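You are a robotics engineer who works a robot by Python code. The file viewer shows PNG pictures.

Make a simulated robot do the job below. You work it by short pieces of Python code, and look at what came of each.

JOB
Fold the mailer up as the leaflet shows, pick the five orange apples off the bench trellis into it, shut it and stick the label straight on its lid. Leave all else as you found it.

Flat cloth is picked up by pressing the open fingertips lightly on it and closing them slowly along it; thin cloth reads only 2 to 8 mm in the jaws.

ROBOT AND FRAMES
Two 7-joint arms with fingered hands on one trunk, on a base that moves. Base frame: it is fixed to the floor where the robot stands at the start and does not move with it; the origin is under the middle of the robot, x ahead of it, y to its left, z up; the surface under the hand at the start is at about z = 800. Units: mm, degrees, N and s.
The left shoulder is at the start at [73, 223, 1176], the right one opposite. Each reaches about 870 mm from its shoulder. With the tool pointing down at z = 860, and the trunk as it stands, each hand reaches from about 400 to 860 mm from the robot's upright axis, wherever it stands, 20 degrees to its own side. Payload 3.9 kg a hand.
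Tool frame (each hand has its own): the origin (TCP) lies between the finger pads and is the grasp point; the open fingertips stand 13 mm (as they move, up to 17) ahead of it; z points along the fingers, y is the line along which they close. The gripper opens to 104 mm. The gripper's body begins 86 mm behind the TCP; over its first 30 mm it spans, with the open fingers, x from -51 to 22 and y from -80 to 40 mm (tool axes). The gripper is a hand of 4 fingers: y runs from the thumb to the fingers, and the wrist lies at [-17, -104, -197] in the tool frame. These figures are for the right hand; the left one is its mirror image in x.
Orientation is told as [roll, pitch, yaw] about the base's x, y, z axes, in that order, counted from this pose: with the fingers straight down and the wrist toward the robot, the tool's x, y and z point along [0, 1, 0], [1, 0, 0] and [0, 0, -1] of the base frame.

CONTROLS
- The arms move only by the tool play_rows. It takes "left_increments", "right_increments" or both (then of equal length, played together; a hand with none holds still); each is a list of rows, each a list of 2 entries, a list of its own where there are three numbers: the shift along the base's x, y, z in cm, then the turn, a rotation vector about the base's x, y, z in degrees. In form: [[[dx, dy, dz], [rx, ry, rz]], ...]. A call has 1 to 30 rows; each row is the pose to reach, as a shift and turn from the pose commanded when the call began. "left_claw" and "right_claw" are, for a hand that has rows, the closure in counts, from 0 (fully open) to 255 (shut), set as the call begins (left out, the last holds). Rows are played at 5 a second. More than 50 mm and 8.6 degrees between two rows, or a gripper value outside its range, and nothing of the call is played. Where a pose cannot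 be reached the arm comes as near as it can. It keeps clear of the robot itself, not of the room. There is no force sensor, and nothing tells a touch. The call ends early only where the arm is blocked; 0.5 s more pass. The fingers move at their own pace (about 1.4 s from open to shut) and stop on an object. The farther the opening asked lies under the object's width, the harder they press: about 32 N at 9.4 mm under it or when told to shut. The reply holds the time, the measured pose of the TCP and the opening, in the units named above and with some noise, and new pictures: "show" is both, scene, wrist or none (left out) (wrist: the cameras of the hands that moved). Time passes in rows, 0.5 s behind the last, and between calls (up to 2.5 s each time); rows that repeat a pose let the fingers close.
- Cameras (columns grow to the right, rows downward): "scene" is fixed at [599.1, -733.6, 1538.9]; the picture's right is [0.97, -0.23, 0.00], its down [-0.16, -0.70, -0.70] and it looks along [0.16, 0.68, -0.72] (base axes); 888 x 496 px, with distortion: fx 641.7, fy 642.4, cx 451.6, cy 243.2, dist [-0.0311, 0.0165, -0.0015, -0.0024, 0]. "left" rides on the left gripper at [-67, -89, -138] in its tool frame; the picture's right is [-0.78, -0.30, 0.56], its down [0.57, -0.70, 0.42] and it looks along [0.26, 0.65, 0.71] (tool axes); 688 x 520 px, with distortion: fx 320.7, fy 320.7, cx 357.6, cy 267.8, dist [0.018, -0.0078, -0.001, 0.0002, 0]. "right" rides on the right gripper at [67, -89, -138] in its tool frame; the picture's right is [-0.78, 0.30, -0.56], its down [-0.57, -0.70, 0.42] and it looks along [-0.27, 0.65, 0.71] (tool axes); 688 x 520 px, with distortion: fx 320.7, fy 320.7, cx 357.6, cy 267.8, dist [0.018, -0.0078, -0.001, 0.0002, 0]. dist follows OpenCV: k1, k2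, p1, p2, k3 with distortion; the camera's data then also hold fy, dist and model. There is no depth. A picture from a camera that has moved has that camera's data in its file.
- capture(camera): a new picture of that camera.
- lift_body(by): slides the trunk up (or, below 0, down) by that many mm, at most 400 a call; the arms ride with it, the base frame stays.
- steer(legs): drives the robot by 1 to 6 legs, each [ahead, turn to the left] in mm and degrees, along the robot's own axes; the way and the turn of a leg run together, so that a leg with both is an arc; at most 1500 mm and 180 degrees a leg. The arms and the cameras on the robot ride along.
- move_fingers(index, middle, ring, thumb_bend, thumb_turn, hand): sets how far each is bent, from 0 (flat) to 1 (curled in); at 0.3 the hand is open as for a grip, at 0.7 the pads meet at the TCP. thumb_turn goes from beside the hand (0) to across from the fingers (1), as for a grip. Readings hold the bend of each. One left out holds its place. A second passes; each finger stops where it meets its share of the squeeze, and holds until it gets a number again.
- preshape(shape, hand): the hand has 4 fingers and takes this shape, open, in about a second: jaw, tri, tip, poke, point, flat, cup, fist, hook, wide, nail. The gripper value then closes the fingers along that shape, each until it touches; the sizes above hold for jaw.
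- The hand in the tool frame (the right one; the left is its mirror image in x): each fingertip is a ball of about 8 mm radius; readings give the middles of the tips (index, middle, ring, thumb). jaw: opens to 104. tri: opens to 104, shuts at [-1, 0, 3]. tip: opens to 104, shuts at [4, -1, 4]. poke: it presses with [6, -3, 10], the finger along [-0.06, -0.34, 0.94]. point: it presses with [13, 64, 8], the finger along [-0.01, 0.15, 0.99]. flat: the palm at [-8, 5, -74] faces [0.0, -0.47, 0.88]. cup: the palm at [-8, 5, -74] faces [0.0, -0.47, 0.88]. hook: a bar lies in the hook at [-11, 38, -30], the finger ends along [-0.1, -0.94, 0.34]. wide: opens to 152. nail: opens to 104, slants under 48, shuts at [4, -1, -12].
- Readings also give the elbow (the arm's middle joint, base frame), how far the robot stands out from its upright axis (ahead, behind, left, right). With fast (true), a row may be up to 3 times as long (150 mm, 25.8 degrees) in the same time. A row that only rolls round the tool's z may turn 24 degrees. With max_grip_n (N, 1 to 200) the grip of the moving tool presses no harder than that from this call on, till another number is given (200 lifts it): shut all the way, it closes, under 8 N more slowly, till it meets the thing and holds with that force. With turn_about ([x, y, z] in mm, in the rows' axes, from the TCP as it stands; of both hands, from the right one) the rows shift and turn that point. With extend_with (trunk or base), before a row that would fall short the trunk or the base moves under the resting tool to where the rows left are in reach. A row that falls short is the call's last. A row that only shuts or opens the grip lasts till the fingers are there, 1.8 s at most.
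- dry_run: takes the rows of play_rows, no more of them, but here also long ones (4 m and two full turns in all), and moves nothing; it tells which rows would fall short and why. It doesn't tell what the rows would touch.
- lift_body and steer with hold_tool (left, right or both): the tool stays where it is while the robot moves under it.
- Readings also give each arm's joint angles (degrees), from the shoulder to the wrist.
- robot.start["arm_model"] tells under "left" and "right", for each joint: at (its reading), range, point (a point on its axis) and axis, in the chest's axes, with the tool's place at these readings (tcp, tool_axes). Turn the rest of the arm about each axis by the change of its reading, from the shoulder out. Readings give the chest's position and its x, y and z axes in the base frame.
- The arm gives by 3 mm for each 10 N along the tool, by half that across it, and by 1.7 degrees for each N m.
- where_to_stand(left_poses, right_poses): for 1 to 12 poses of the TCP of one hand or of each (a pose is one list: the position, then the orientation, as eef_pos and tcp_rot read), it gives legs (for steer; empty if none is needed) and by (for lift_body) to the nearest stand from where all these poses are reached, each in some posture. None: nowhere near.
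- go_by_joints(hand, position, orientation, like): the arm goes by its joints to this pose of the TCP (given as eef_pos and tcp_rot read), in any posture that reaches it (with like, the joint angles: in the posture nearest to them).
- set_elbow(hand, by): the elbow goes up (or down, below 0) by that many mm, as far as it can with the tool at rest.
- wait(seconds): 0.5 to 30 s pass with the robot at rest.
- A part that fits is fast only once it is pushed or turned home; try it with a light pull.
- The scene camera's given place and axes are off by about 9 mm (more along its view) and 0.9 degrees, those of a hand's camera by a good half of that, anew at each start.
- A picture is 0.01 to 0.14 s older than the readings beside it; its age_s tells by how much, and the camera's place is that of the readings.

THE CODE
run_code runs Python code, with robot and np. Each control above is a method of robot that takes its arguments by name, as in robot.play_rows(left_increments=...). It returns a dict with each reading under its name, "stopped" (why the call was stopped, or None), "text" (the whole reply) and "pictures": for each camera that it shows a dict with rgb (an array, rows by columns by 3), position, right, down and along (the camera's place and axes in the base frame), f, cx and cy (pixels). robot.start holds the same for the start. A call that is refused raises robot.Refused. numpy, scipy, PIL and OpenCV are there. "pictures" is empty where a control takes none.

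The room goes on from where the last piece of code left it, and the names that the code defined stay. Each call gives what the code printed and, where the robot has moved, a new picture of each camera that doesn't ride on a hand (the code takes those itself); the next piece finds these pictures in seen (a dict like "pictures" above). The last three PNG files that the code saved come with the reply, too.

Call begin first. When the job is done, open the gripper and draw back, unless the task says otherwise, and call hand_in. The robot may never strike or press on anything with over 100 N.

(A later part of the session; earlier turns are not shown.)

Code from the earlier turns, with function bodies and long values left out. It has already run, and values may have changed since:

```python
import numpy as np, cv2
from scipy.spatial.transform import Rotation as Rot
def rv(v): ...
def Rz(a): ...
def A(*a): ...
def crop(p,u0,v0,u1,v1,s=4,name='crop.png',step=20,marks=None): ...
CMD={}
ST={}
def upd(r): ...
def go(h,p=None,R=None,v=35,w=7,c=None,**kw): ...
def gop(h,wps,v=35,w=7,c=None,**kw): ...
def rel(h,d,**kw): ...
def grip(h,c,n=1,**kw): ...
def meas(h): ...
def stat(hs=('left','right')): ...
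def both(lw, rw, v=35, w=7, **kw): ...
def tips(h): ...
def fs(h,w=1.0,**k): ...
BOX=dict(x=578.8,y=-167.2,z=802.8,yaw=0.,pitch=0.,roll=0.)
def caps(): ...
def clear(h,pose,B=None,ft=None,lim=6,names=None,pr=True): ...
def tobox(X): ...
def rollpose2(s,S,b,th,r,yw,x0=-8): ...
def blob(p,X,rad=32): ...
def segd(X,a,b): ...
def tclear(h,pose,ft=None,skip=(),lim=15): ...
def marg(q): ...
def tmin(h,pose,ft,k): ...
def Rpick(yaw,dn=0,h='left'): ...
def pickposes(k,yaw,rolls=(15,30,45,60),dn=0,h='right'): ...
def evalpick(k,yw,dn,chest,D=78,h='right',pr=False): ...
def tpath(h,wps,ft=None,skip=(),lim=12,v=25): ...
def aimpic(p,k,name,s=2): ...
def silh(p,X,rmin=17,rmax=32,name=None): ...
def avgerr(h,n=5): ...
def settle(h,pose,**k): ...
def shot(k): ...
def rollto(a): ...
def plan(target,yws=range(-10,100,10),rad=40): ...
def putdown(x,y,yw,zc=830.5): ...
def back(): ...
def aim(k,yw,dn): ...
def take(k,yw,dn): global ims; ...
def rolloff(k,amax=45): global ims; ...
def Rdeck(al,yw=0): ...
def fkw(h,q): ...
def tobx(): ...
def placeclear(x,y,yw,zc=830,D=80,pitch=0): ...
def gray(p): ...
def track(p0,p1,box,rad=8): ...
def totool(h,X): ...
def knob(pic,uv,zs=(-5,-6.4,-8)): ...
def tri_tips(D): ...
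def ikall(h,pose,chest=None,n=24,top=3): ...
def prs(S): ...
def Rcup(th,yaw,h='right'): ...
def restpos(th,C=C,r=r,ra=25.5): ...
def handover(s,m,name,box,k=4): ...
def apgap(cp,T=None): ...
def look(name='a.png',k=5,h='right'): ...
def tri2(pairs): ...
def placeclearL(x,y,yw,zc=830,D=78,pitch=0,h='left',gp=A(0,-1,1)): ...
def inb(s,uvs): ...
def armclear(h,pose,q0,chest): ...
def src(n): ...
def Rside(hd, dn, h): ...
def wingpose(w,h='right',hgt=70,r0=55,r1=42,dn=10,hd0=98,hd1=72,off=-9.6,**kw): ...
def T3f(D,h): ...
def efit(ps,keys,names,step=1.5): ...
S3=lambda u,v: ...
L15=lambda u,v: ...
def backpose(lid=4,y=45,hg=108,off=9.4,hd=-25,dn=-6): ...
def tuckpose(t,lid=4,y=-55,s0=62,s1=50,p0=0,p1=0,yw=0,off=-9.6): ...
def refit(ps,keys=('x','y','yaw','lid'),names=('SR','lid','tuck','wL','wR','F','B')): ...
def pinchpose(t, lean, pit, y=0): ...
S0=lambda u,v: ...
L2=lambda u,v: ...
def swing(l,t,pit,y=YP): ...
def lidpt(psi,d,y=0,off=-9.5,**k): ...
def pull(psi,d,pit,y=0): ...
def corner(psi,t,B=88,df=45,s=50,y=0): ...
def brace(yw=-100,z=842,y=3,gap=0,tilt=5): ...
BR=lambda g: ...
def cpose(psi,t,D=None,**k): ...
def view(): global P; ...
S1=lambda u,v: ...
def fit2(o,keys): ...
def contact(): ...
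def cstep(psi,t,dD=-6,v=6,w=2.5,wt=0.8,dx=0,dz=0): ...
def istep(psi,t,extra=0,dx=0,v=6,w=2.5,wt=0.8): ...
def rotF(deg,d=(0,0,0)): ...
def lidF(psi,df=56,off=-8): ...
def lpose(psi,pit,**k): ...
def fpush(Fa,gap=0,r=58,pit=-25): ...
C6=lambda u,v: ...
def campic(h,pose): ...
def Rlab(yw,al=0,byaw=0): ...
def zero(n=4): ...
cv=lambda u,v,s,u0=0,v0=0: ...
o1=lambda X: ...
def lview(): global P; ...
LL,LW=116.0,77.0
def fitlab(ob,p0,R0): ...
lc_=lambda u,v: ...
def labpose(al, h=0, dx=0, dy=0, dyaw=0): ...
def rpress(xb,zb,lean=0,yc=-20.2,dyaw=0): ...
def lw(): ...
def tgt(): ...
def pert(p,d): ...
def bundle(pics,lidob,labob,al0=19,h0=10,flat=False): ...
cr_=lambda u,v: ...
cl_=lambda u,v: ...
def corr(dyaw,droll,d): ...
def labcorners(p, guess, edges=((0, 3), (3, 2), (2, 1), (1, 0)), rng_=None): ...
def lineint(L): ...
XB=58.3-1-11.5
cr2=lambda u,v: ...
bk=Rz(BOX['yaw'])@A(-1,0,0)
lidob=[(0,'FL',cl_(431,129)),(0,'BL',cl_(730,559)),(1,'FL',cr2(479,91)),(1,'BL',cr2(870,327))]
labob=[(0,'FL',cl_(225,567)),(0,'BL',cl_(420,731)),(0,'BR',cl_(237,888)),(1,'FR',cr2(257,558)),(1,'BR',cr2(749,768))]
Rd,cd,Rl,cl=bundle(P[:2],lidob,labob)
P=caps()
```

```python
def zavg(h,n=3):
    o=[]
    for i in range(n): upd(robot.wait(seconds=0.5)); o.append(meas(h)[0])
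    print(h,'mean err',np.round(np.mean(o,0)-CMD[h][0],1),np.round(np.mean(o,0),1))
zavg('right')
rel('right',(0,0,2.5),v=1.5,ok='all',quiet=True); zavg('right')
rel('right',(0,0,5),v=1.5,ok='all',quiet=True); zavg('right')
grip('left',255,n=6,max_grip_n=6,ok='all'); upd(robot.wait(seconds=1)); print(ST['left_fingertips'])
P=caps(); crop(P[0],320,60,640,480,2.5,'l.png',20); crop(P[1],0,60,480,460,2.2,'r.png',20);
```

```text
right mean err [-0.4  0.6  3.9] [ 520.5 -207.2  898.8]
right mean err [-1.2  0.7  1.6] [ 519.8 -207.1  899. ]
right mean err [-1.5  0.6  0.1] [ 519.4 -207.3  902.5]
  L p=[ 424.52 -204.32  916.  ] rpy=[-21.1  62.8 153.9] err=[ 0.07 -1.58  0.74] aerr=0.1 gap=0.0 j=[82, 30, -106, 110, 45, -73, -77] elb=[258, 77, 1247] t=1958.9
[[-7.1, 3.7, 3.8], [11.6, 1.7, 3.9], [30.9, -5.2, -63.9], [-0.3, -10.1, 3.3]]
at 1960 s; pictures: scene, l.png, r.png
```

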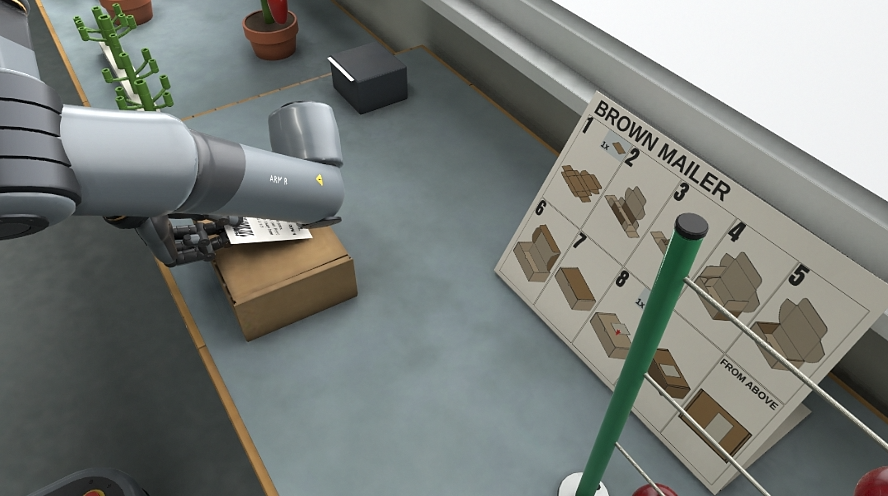

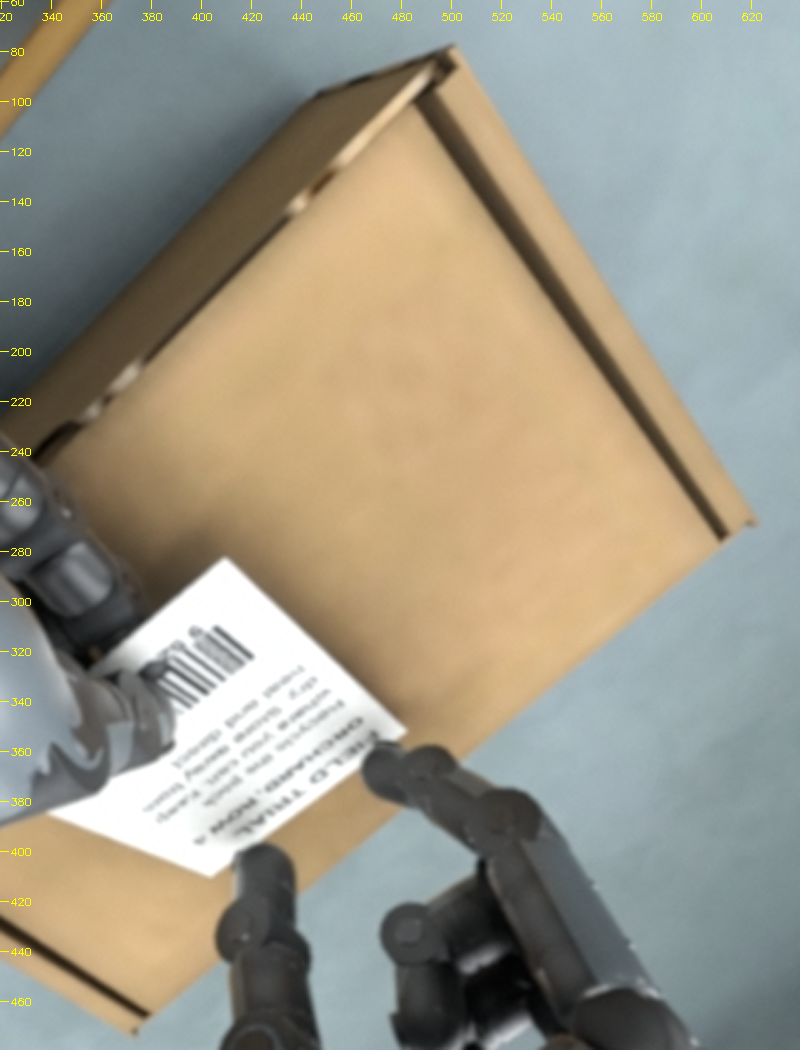

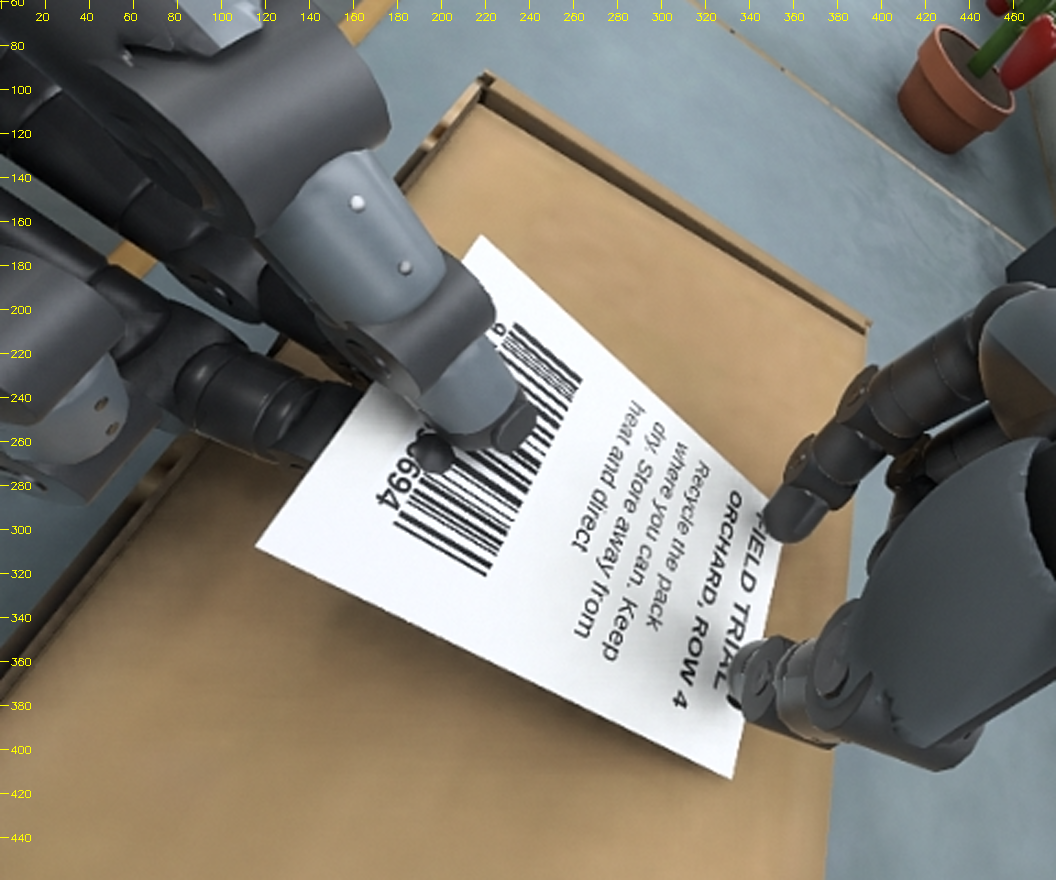

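```python
lidob=[(0,'FL',cl_(412,104)),(0,'BL',cl_(721,545)),(0,'BR',cl_(152,1012)),(1,'FL',cr2(478,103)),(1,'BL',cr2(866,335))]
labob=[(0,'FL',cl_(225,556)),(0,'BL',cl_(408,731)),(0,'BR',cl_(211,878)),(1,'FR',cr2(255,546)),(1,'BR',cr2(732,779)),(1,'FL',cr2(481,234))]
Rd,cd,Rl,cl=bundle(P[:2],lidob,labob)
for t in tips('right')[[0,3]]: print(np.round(((t-cd)@Rd-cl)@Rl,1))
for t in tips('left')[[0,1,3]]: print(np.round(((t-cd)@Rd-cl)@Rl,1))
```

```text
res [-0.2 -0.2 -0.1  0.3  0.3  0.3  0.5 -0.3 -0.7  0.2  0.2  0.1  0.1 -0.1 -0.4 -0.4 -0.  -0.1  0.5  0.1 -0.2  0.1]
lid centre [ 471.  -184.7  880.3] yaw -2.5 pitch -0.93 len 159.1
label in lid: yaw -1.83 tilt 21.66 roll 2.29 centre [ -0.6 -23.1  22.6] {'FL': [-52.6, 17.0, 45.5], 'FR': [-56.2, -59.8, 42.6], 'BR': [51.5, -63.3, -0.2], 'BL': [55.1, 13.6, 2.7]}
[42.8 27.2 12. ]
[ 44.7 -17.7  14. ]
[-43.    7.5  -6.6]
[-42.5 -11.3  -7.1]
[-42.3  -1.    6.2]
at 1960 s; pictures: none, as the robot has not moved
```

```python
go('right',*rpress(XB+5,904),v=2,ok='all')
rel('left',(0,0,2.5),v=1.5,ok='all',quiet=True)
e=Rot.from_matrix(Rl).as_euler('xyz',degrees=True); far=cl+Rl@A(LL/2,0,0); print(e,far)
p,R=corr(-e[2],-e[0],(59.5-far[0],-20.2-far[1],0))
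farw=cd+Rd@A(59.5,-20.2,far[2]+2.5); Q=rv(Rd@A(0,1,0)*-1.5)
go('left',farw+Q@(p-farw),Q@R,v=1.5,w=0.7,ok='all')
upd(robot.wait(seconds=1))
P=caps(); crop(P[0],320,60,640,480,2.5,'l.png',20); crop(P[1],0,60,480,460,2.2,'r.png',20);
```

```text
R p=[ 525.76 -208.6   906.6 ] rpy=[ 0.2 -1.3 76. ] err=[-0.18 -0.55  0.04] aerr=0.2 gap=29.7 j=[89, 34, -127, 62, 3, 33, 88] elb=[254, -472, 1281] t=1960.9
[ 2.29 21.66 -1.83] [ 53.33 -24.84   1.24]
  L p=[ 429.55 -203.38  914.8 ] rpy=[-18.3  64.5 158.8] err=[-0.18 -1.8  -0.4 ] aerr=0.5 gap=0.0 j=[82, 30, -105, 109, 44, -72, -75] elb=[258, 82, 1240] t=1963.2
at 1964 s; pictures: scene, l.png, r.png
```

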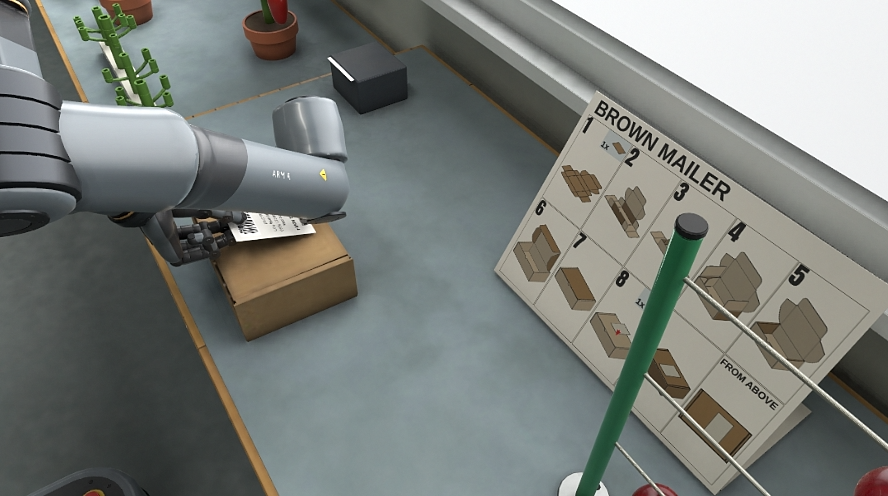

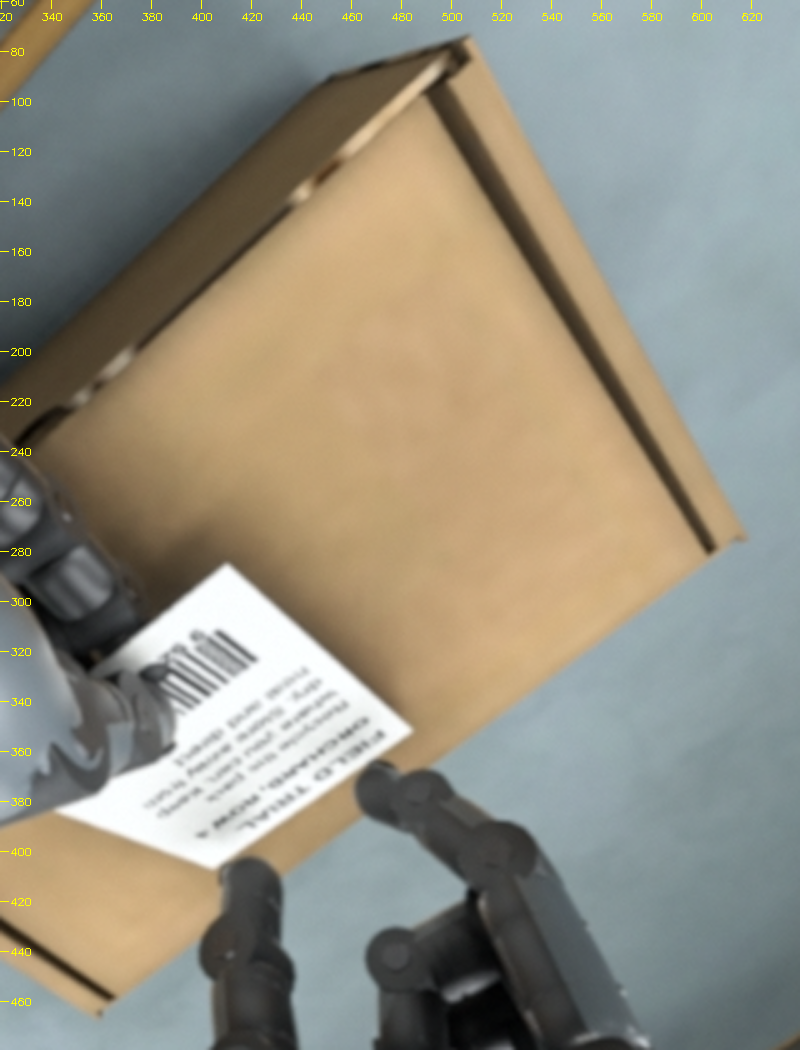

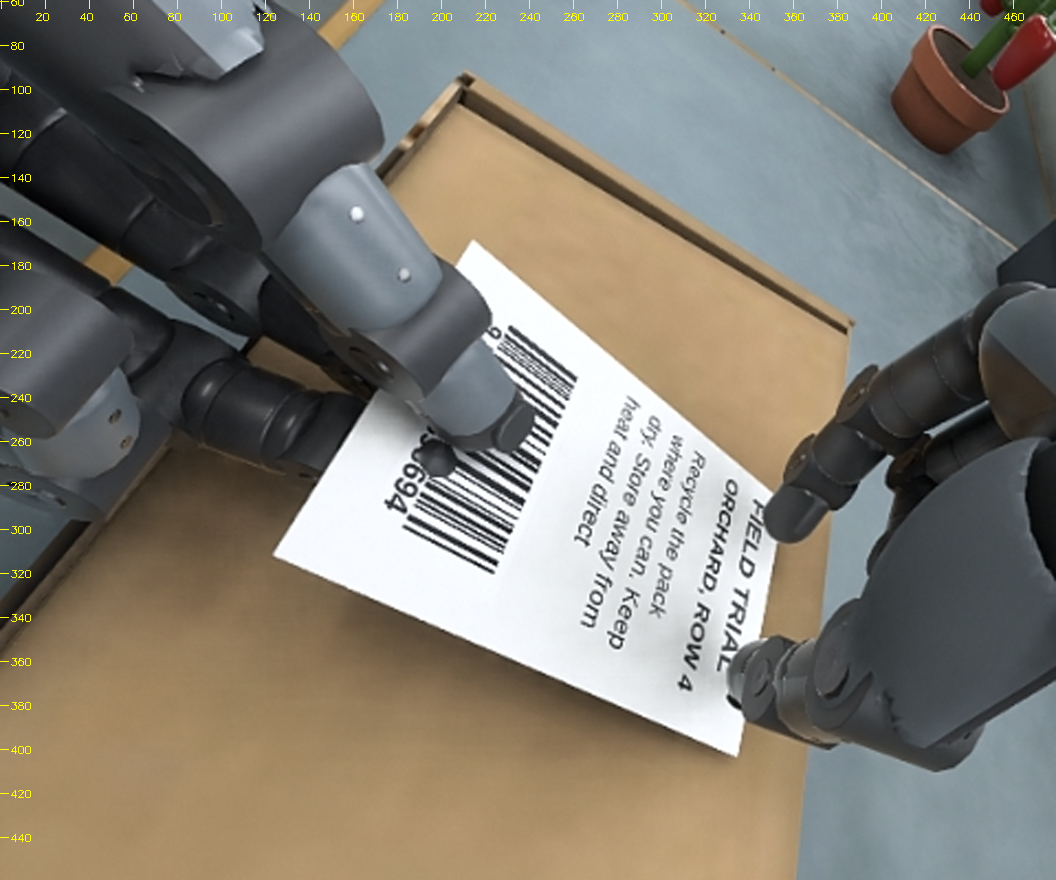

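```python
lidob=[(0,'FL',cl_(426,95)),(0,'BL',cl_(709,557)),(0,'BR',cl_(116,994)),(1,'FL',cr2(459,103)),(1,'BL',cr2(849,334))]
labob=[(0,'FL',cl_(227,562)),(0,'BL',cl_(414,730)),(0,'BR',cl_(216,870)),(1,'FR',cr2(273,554)),(1,'BR',cr2(737,758)),(1,'FL',cr2(473,239))]
Rd,cd,Rl,cl=bundle(P[:2],lidob,labob)
for t in tips('right')[[0,3]]: print(np.round(((t-cd)@Rd-cl)@Rl,1))
clear('left',meas('left'),lim=10)
```

```text
res [-0.3 -0.3 -0.1  0.5  0.4  0.3  0.7 -0.5 -1.   0.3  0.4  0.2  0.3 -0.3 -0.8 -0.4 -0.1 -0.1  0.7  0.1 -0.3  0.2]
lid centre [ 470.2 -184.9  880. ] yaw -2.76 pitch -1.08 len 158.3
label in lid: yaw 1.05 tilt 21.09 roll 2.82 centre [  6.4 -19.4  22.9] {'FL': [-47.7, 18.0, 45.6], 'FR': [-47.6, -58.9, 42.0], 'BR': [60.6, -56.9, 0.3], 'BL': [60.5, 20.0, 3.8]}
[42.8 21.2 15.3]
[ 42.8 -23.8  17. ]
    F:mid1=4 lid:mid1=5 tuck:mid1=6
at 1964 s; pictures: none, as the robot has not moved
```

```python
go('left',*corr(-0.7,-1.0,(-0.3,-1,-1.2)),v=1.5,w=0.7,ok='all')
go('right',*rpress(XB+6,892.3),v=1.5,ok='all')
upd(robot.wait(seconds=0.7)); P=caps(); crop(P[0],320,60,640,480,2.5,'l.png',20); crop(P[1],0,60,480,460,2.2,'r0.png',20)
fs('left',w=0.7,thumb_bend=0.55)
P1=caps(); crop(P1[1],0,60,480,460,2.2,'r.png',20); stat(['right'])
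```

```text
L p=[ 428.73 -202.12  913.6 ] rpy=[-15.6  64.9 161. ] err=[-0.73 -0.71 -0.37] aerr=0.2 gap=0.0 j=[81, 31, -105, 109, 43, -71, -75] elb=[260, 89, 1239] t=1964.9
  R p=[ 525.91 -207.91  897.6 ] rpy=[ 0.2 -1.2 75.9] err=[-1.04  0.19  2.74] aerr=0.1 gap=30.2 j=[88, 33, -127, 60, 4, 33, 87] elb=[255, -467, 1267] t=1966.7
{'thumb_bend': 0.55} [0.7, 0.71, 1.0, 0.59, 1.0] [[-6.3, 2.4, 4.2], [11.4, 1.9, 5.1], [29.9, -4.0, -63.8], [2.6, -29.6, 3.2]]
  R p=[ 527.18 -207.63  897.9 ] rpy=[ 0.1 -1.2 75.9] err=[0.24 0.47 3.04] aerr=0.2 gap=30.5 j=[88, 33, -127, 60, 4, 33, 87] elb=[255, -467, 1267] t=1969.4
at 1969 s; pictures: scene, l.png, r0.png, r.png
```

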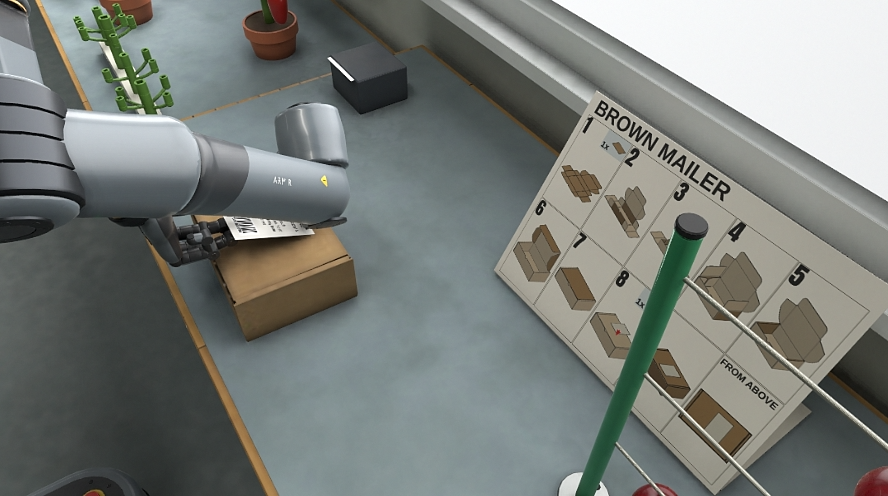

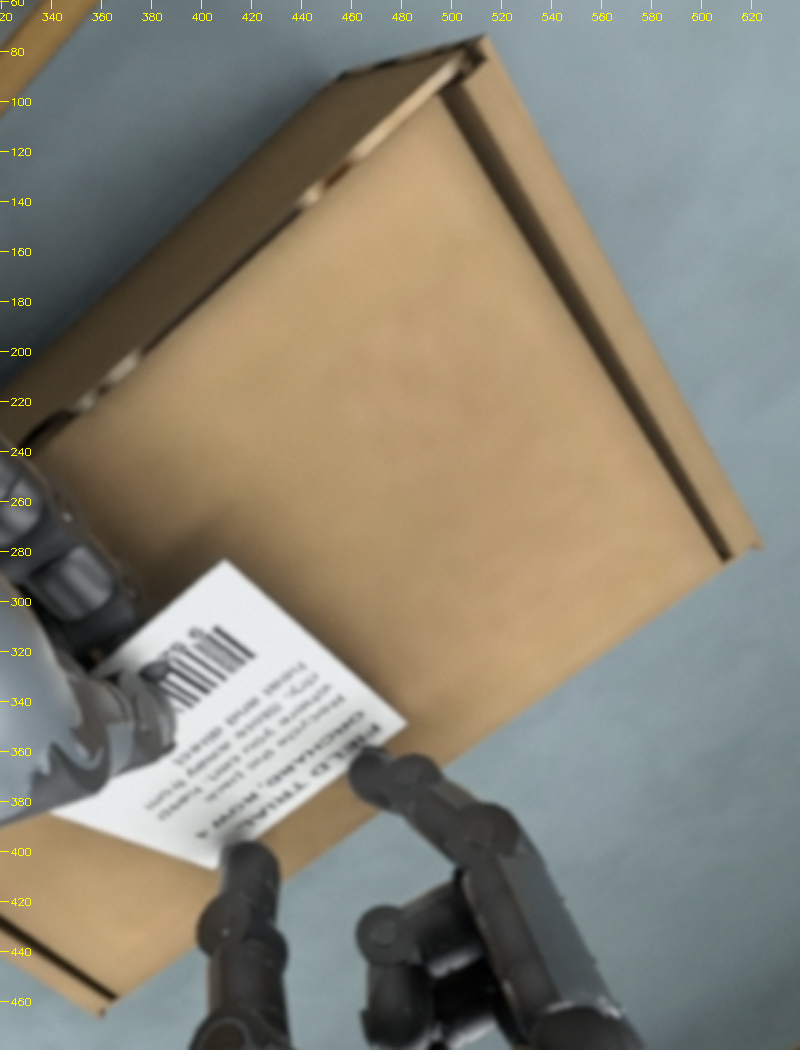

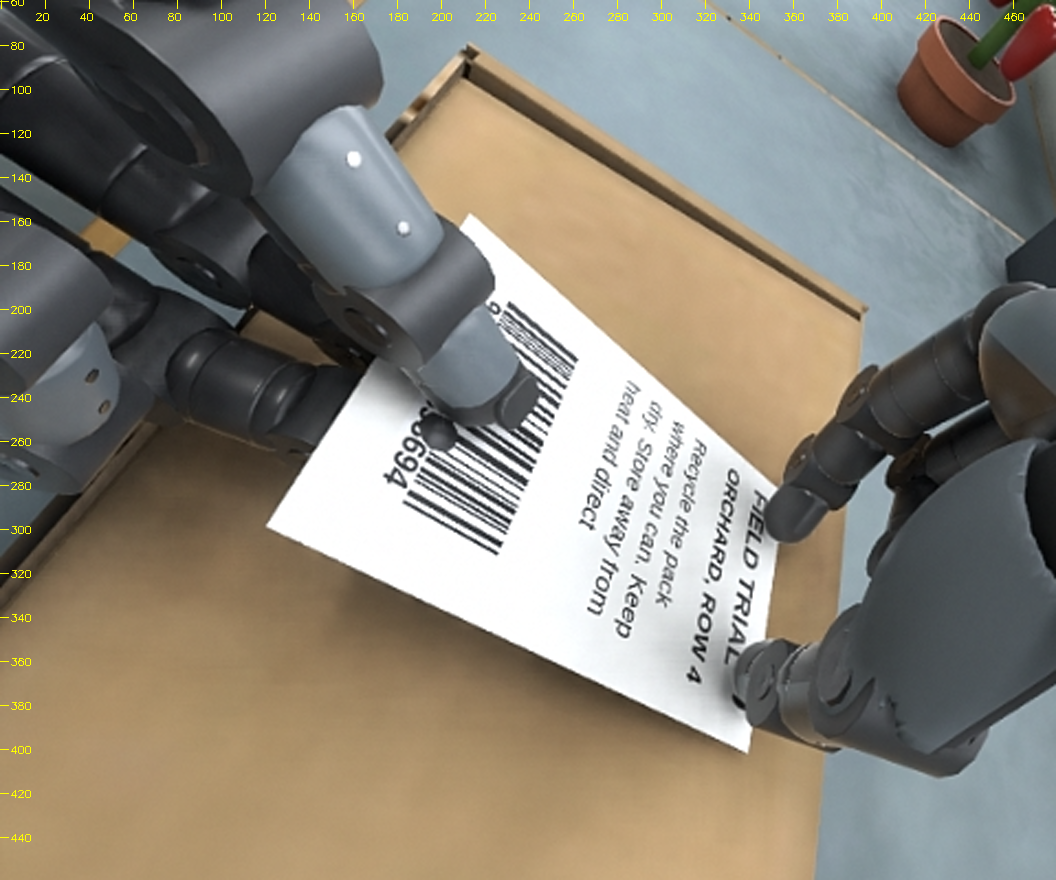

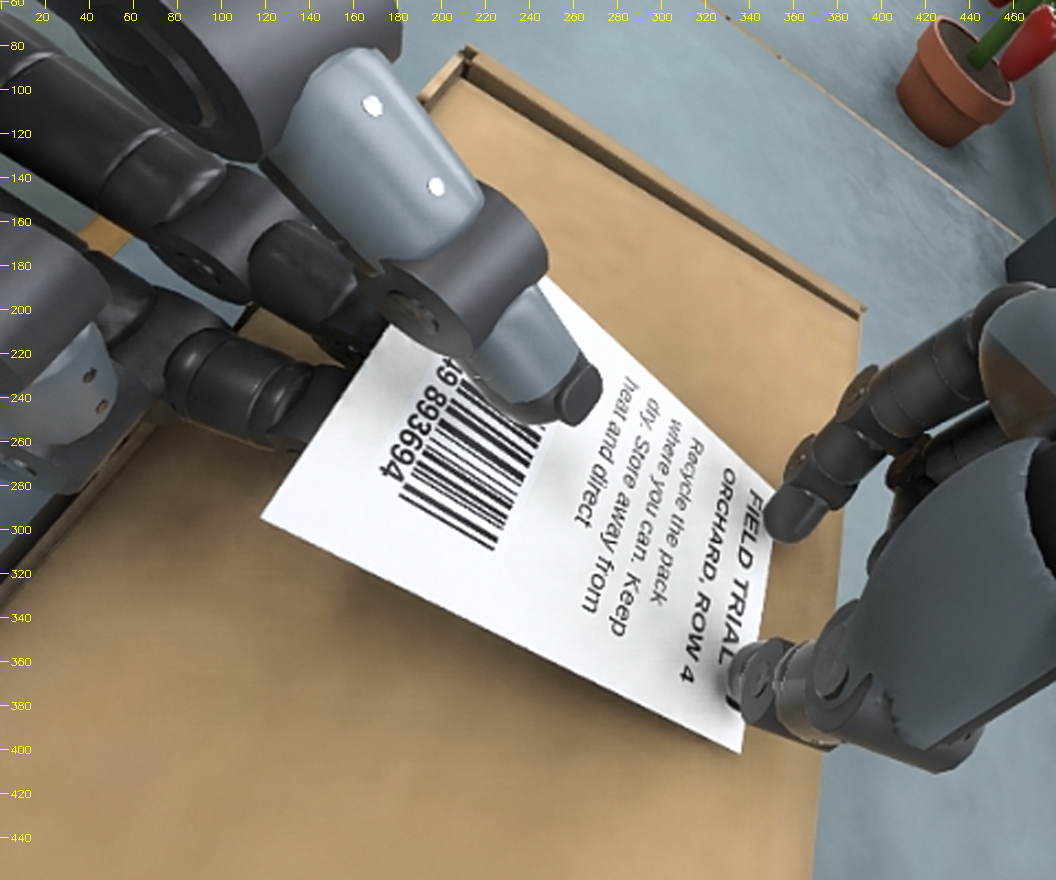

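```python
rel('left',bk*10,v=1.2,ok='all')
upd(robot.wait(seconds=0.5))
P=caps(); crop(P[0],320,60,640,480,2.5,'l.png',20); crop(P[1],0,60,480,460,2.2,'r.png',20); stat(['right'])
```

```text
L p=[ 418.87 -201.73  913.9 ] rpy=[-15.7  64.9 161. ] err=[-0.6  -0.77 -0.07] aerr=0.2 gap=19.1 j=[81, 32, -106, 111, 42, -72, -73] elb=[254, 89, 1239] t=1971.5
  R p=[ 526.54 -207.93  896.9 ] rpy=[ 0.2 -1.2 75.9] err=[-0.4   0.17  2.04] aerr=0.1 gap=32.7 j=[88, 33, -127, 60, 4, 33, 87] elb=[262, -467, 1267] t=1972.0
at 1972 s; pictures: scene, l.png, r.png
```

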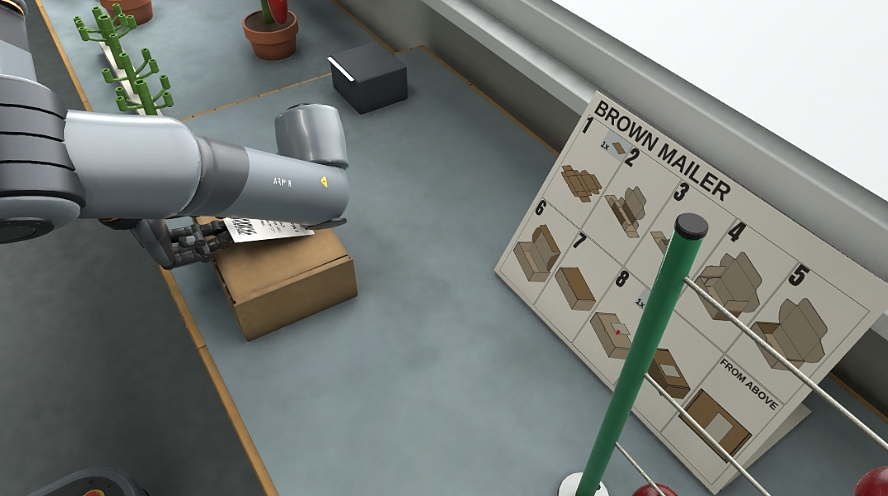

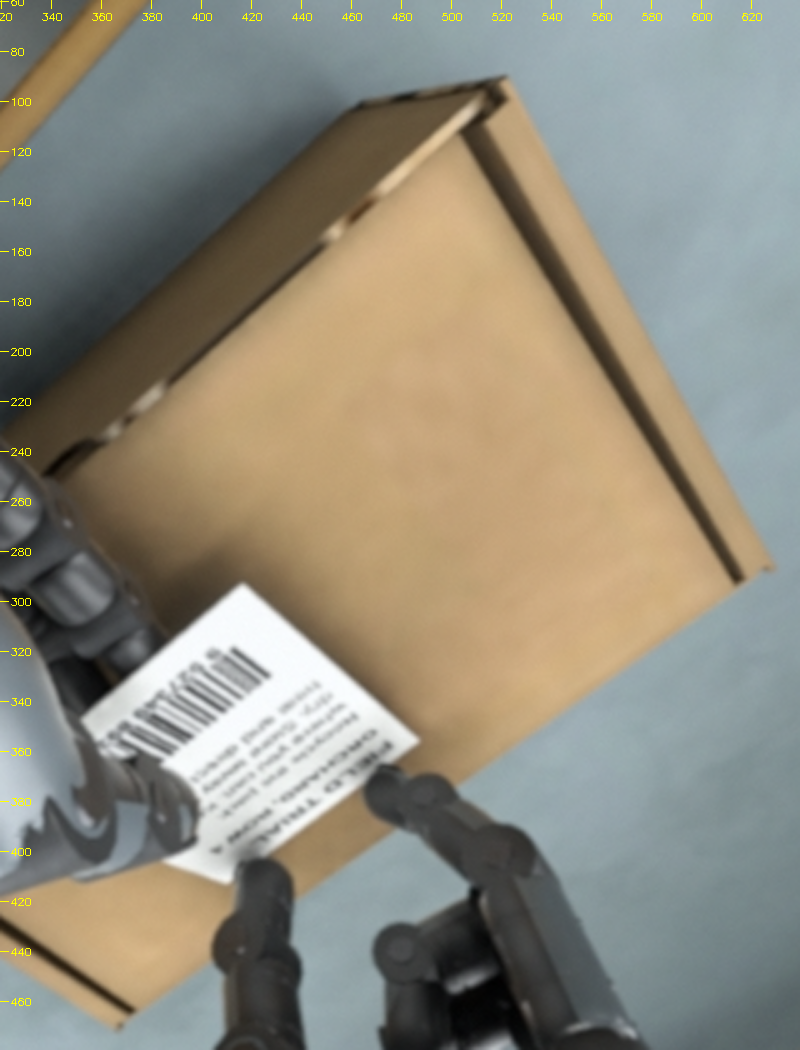

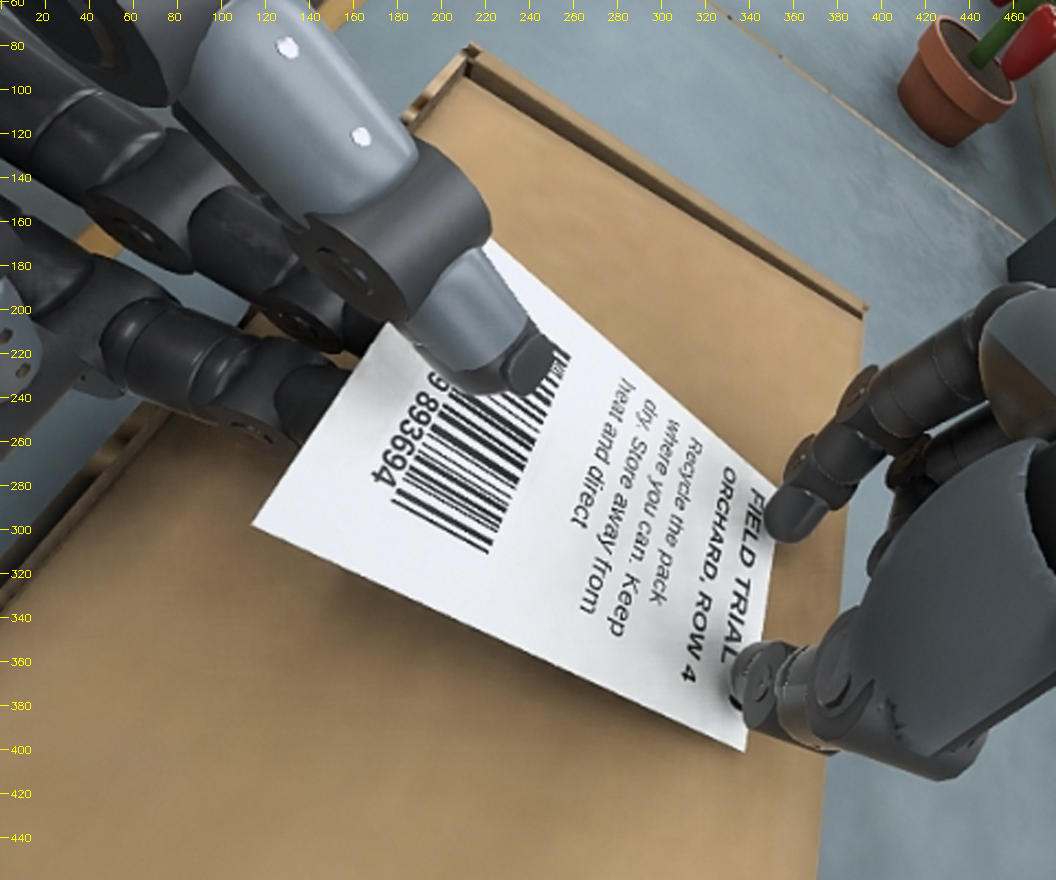

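```python
lidob=[(0,'FL',cl_(461,137)),(0,'BL',cl_(737,586)),(0,'BR',cl_(137,1008)),(1,'FL',cr2(463,76)),(1,'BL',cr2(862,320))]
labob=[(0,'FL',cl_(242,582)),(0,'BL',cl_(421,741)),(0,'BR',cl_(227,885)),(1,'FR',cr2(251,523)),(1,'BR',cr2(744,752))]
Rd,cd,Rl,cl=bundle(P[:2],lidob,labob)
for t in tips('right')[[0,3]]: print(np.round(((t-cd)@Rd-cl)@Rl,1))
for t in tips('left')[[0,1,3]]: print(np.round(((t-cd)@Rd-cl)@Rl,1))
```

```text
res [-0.2 -0.5 -0.4  0.9  0.6  0.3  0.7 -0.2 -1.1 -0.   0.2  0.   0.  -0.3 -0.2 -0.3 -0.2  0.   0.5  0.1]
lid centre [ 470.6 -184.9  880.4] yaw -2.41 pitch -0.6 len 158.2
label in lid: yaw 0.04 tilt 20.43 roll -0.45 centre [  2.3 -19.2  19.7] {'FL': [-52.1, 19.2, 39.7], 'FR': [-51.9, -57.8, 40.2], 'BR': [56.8, -57.7, -0.3], 'BL': [56.6, 19.3, -0.8]}
[49.  21.1 11.8]
[ 49.1 -25.3  11.9]
[-50.3   7.   -6.9]
[-49.3 -10.6  -8.7]
[-48.9  -6.   23.7]
at 1972 s; pictures: none, as the robot has not moved
```

```python
pl=CMD['left']; pr=CMD['right']
both([(pl[0]+bk*9,None),(pl[0]+bk*20,None),(pl[0]+bk*32+A(0,0,3),None)],[(pr[0]+A(0,0,-0.7),None),(pr[0]+A(0,0,-2.2),None),(pr[0]+A(0,0,-2.5),None)],v=1.2,ok='all')
upd(robot.wait(seconds=0.7))
P=caps(); crop(P[0],320,100,660,500,2.5,'l.png',20); crop(P[1],0,60,480,460,2.2,'r.png',20); stat(['right'])
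```

```text
L p=[ 386.72 -200.88  917.3 ] rpy=[-15.7  64.9 161. ] err=[-0.78 -1.37  0.33] aerr=0.2 gap=18.8 j=[80, 32, -106, 116, 41, -76, -70] elb=[256, 92, 1236] t=1978.1
  R p=[ 525.39 -208.15  893.7 ] rpy=[ 0.2 -1.2 75.9] err=[-1.55 -0.05  1.34] aerr=0.1 gap=29.8 j=[88, 33, -127, 60, 4, 33, 87] elb=[258, -466, 1266] t=1978.1
  R p=[ 525.39 -208.15  893.7 ] rpy=[ 0.2 -1.2 75.9] err=[-1.55 -0.05  1.34] aerr=0.1 gap=29.8 j=[88, 33, -127, 60, 4, 33, 87] elb=[258, -466, 1266] t=1978.8
at 1979 s; pictures: scene, l.png, r.png
```

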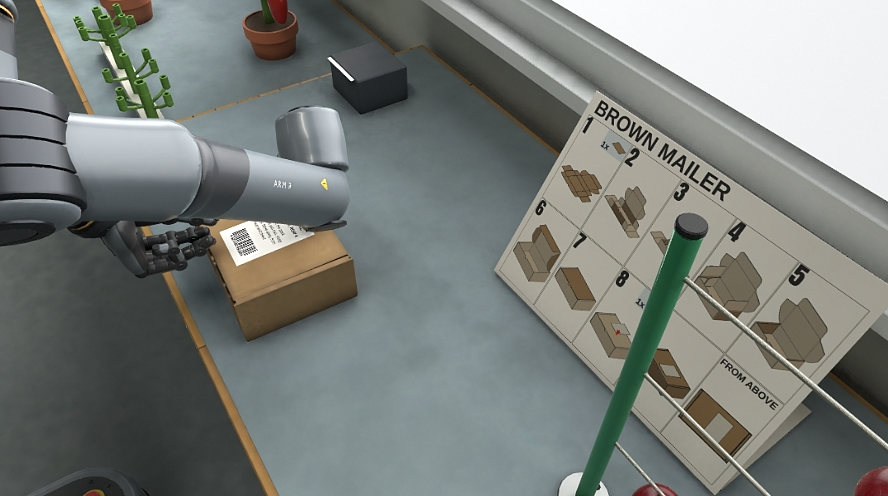

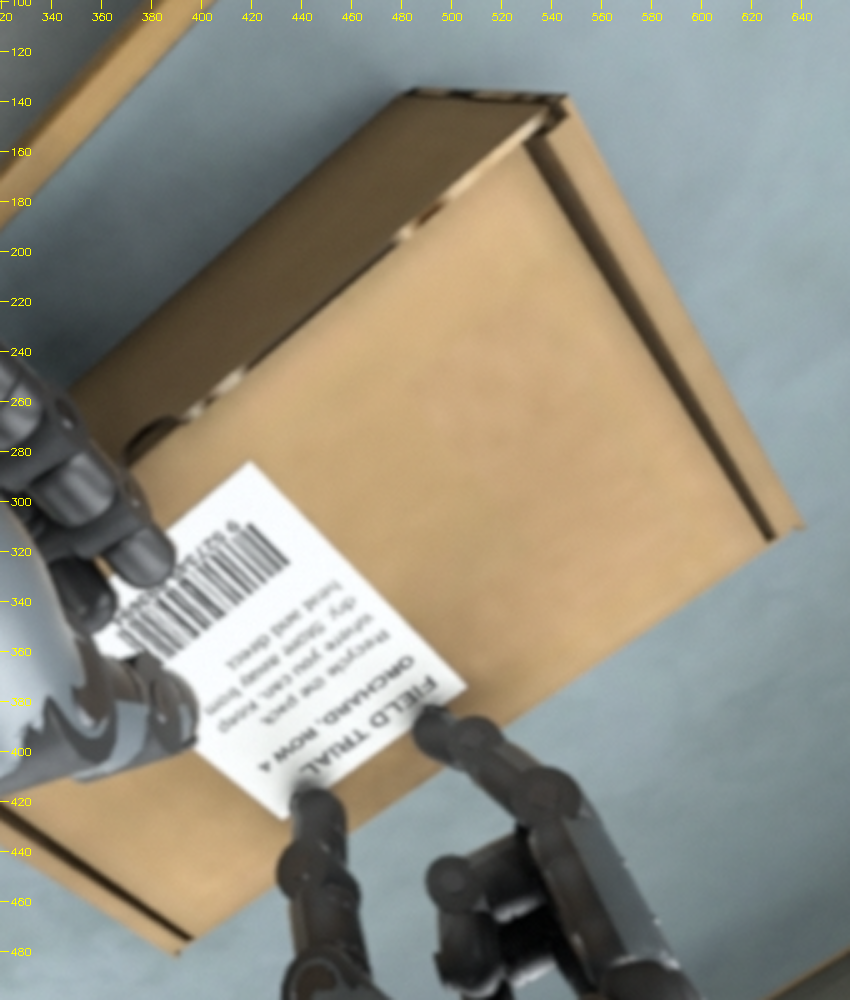

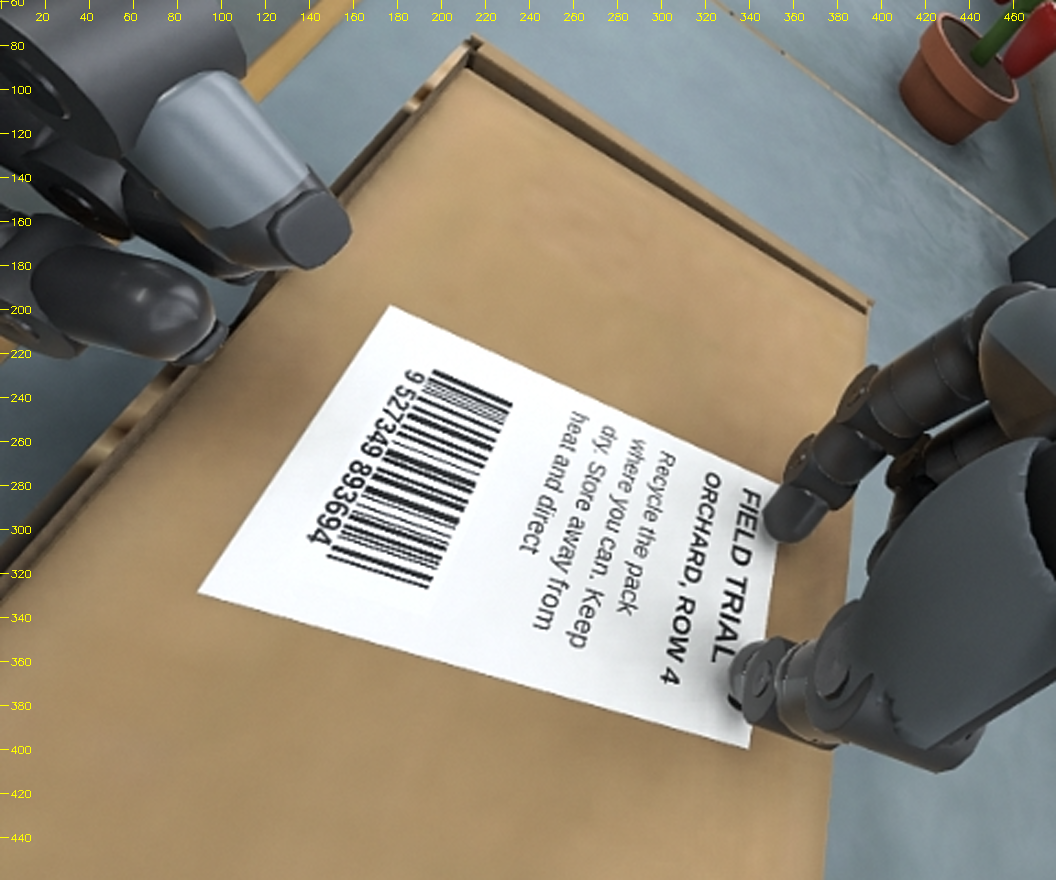

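```python
cl3=lambda u,v:cv(u,v,2.5,320,100)
lidob=[(0,'FL',cl3(524,145)),(0,'BL',cl3(768,545)),(0,'BR',cl3(195,935)),(1,'FL',cr2(466,67)),(1,'BL',cr2(868,315))]
labob=[(0,'FL',cl3(250,459)),(0,'BL',cl3(468,688)),(0,'BR',cl3(284,820)),(1,'FR',cr2(197,591)),(1,'BR',cr2(749,749)),(1,'FL',cr2(390,305))]
Rd,cd,Rl,cl=bundle(P[:2],lidob,labob,al0=0,h0=0)
gop('left',[(A(385,-190,960),None),(A(430,20,1000),Rlab(-20,15))],v=20,w=5)
```

```text
res [-0.1 -0.2 -0.3  0.5  0.5  0.3  0.4 -0.3 -0.8  0.1  0.   0.   0.5 -0.4 -0.7 -0.1 -0.2  0.   0.4  0.1  0.1  0.1]
lid centre [ 470.7 -184.2  880.4] yaw -2.68 pitch -0.83 len 159.3
label in lid: yaw 0.63 tilt -0.6 roll 0.13 centre [ -1.4 -20.2  -0.7] {'FL': [-59.8, 17.6, -1.2], 'FR': [-59.0, -59.4, -1.4], 'BR': [57.0, -58.1, -0.1], 'BL': [56.2, 18.9, 0.0]}
  L p=[430.46  19.87 999.1 ] rpy=[  20.3   75.1 -179.8] err=[ 0.46 -0.13 -0.9 ] aerr=0.2 gap=18.8 j=[77, 91, -113, 134, 19, -29, -95] elb=[79, 299, 1328] t=1982.1
at 1982 s; pictures: scene
```

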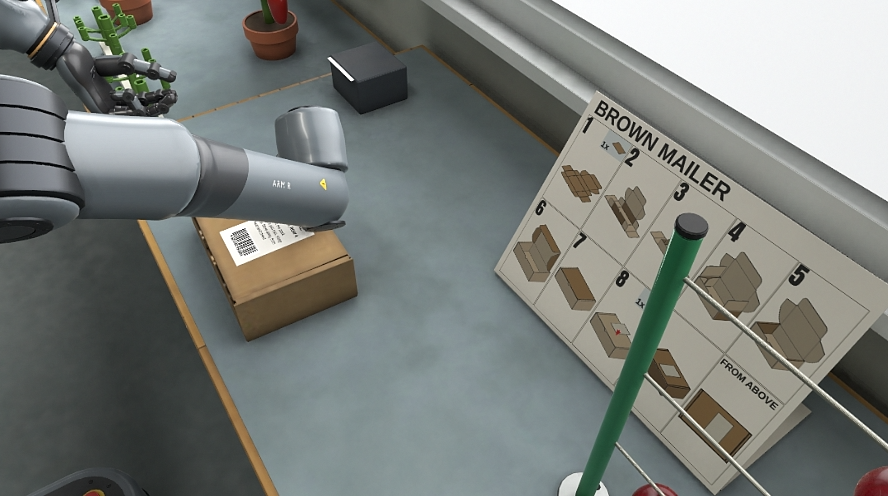

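```python
zl=lambda x:880.4+x*0.017
def press(x,yc=-20.2,over_=3.8,first=False):
    if not first:
        gop('right',[rpress(x,zl(x)+18,yc=yc),rpress(x,zl(x)+12,yc=yc)],v=8,ok='all',quiet=True)
    go('right',*rpress(x,zl(x)+10.1-over_,yc=yc),v=1.5,ok='all',quiet=True)
    upd(robot.wait(seconds=1.2)); print(x,yc,'err',np.round(meas('right')[0]-CMD['right'][0],1),np.round([tobox(t) for t in tips('right')[[0,3]]],1).tolist())
    go('right',*rpress(x,zl(x)+18,yc=yc),v=3,ok='all',quiet=True)
press(XB+6,first=True)
for x in (25,0): press(x)
P=caps(); crop(P[1],0,60,480,460,2.2,'r.png',20);
```

```text
51.8 -20.2 err [-2.   0.8  4.4] [[49.8, 3.4, 892.0], [49.3, -42.1, 890.8]]
25 -20.2 err [-0.7 -0.8  3.4] [[24.4, 1.8, 890.5], [24.3, -44.1, 889.3]]
0 -20.2 err [-1.4  0.1  2.7] [[-1.4, 2.6, 889.5], [-1.6, -42.7, 888.1]]
at 1995 s; pictures: scene, r.png
```

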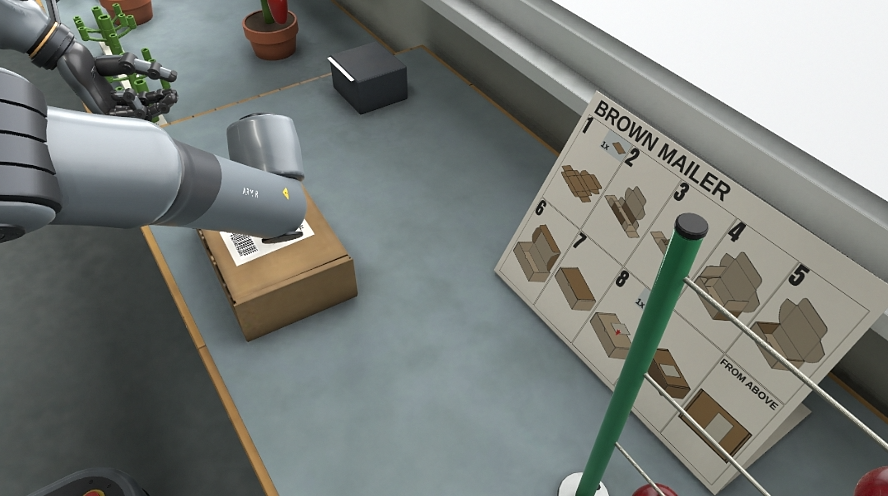

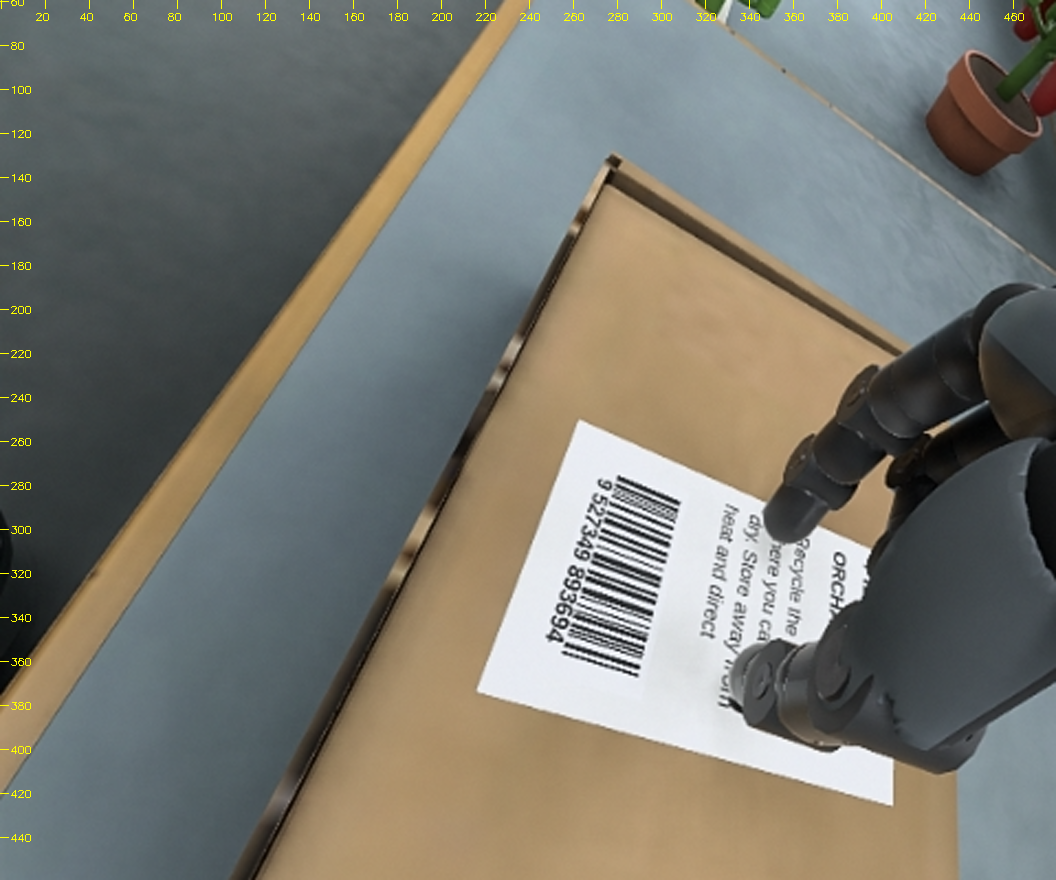

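```python
TR=np.array(ST['right_fingertips'],float); print(TR[[0,3]])
for x in (-25,-50): press(x,over_=4.6)
for x,yc in ((-50,-11),(-50,-29),(-25,3),(0,3),(25,3),(47,-11),(47,-29)): press(x,yc=yc,over_=4.4 if x<0 else 3.6)
P=caps(); crop(P[1],0,60,480,460,2.2,'r.png',20);
```

```text
[[  9.2  21.1   3. ]
 [  0.4 -23.4   3.4]]
-25 -20.2 err [-1.3  1.1  2.6] [[-26.4, 3.5, 888.2], [-26.2, -41.9, 888.0]]
-50 -20.2 err [-1.1  0.3  2.8] [[-50.9, 2.6, 886.8], [-50.9, -42.6, 887.7]]
-50 -11 err [-1.3  0.   3.5] [[-50.6, 11.4, 886.2], [-51.2, -33.7, 888.6]]
-50 -29 err [-1.1 -0.5  2.3] [[-50.3, -10.4, 886.5], [-50.2, -49.8, 887.9]]
-25 3 err [-1.3  0.3  2.5] [[-26.0, 26.3, 886.9], [-25.6, -20.5, 888.6]]
0 3 err [-1.9 -0.1  1.1] [[-2.0, 26.2, 886.4], [-1.8, -18.9, 888.8]]
25 3 err [-0.9 -0.1  2. ] [[24.1, 25.9, 888.5], [24.7, -21.1, 891.1]]
47 -11 err [-1.7  1.3  3.2] [[45.7, 12.6, 888.6], [45.6, -32.9, 891.0]]
47 -29 err [-1.7  0.2  3. ] [[45.5, -5.2, 890.1], [45.3, -51.8, 891.8]]
at 2040 s; pictures: scene, r.png
```

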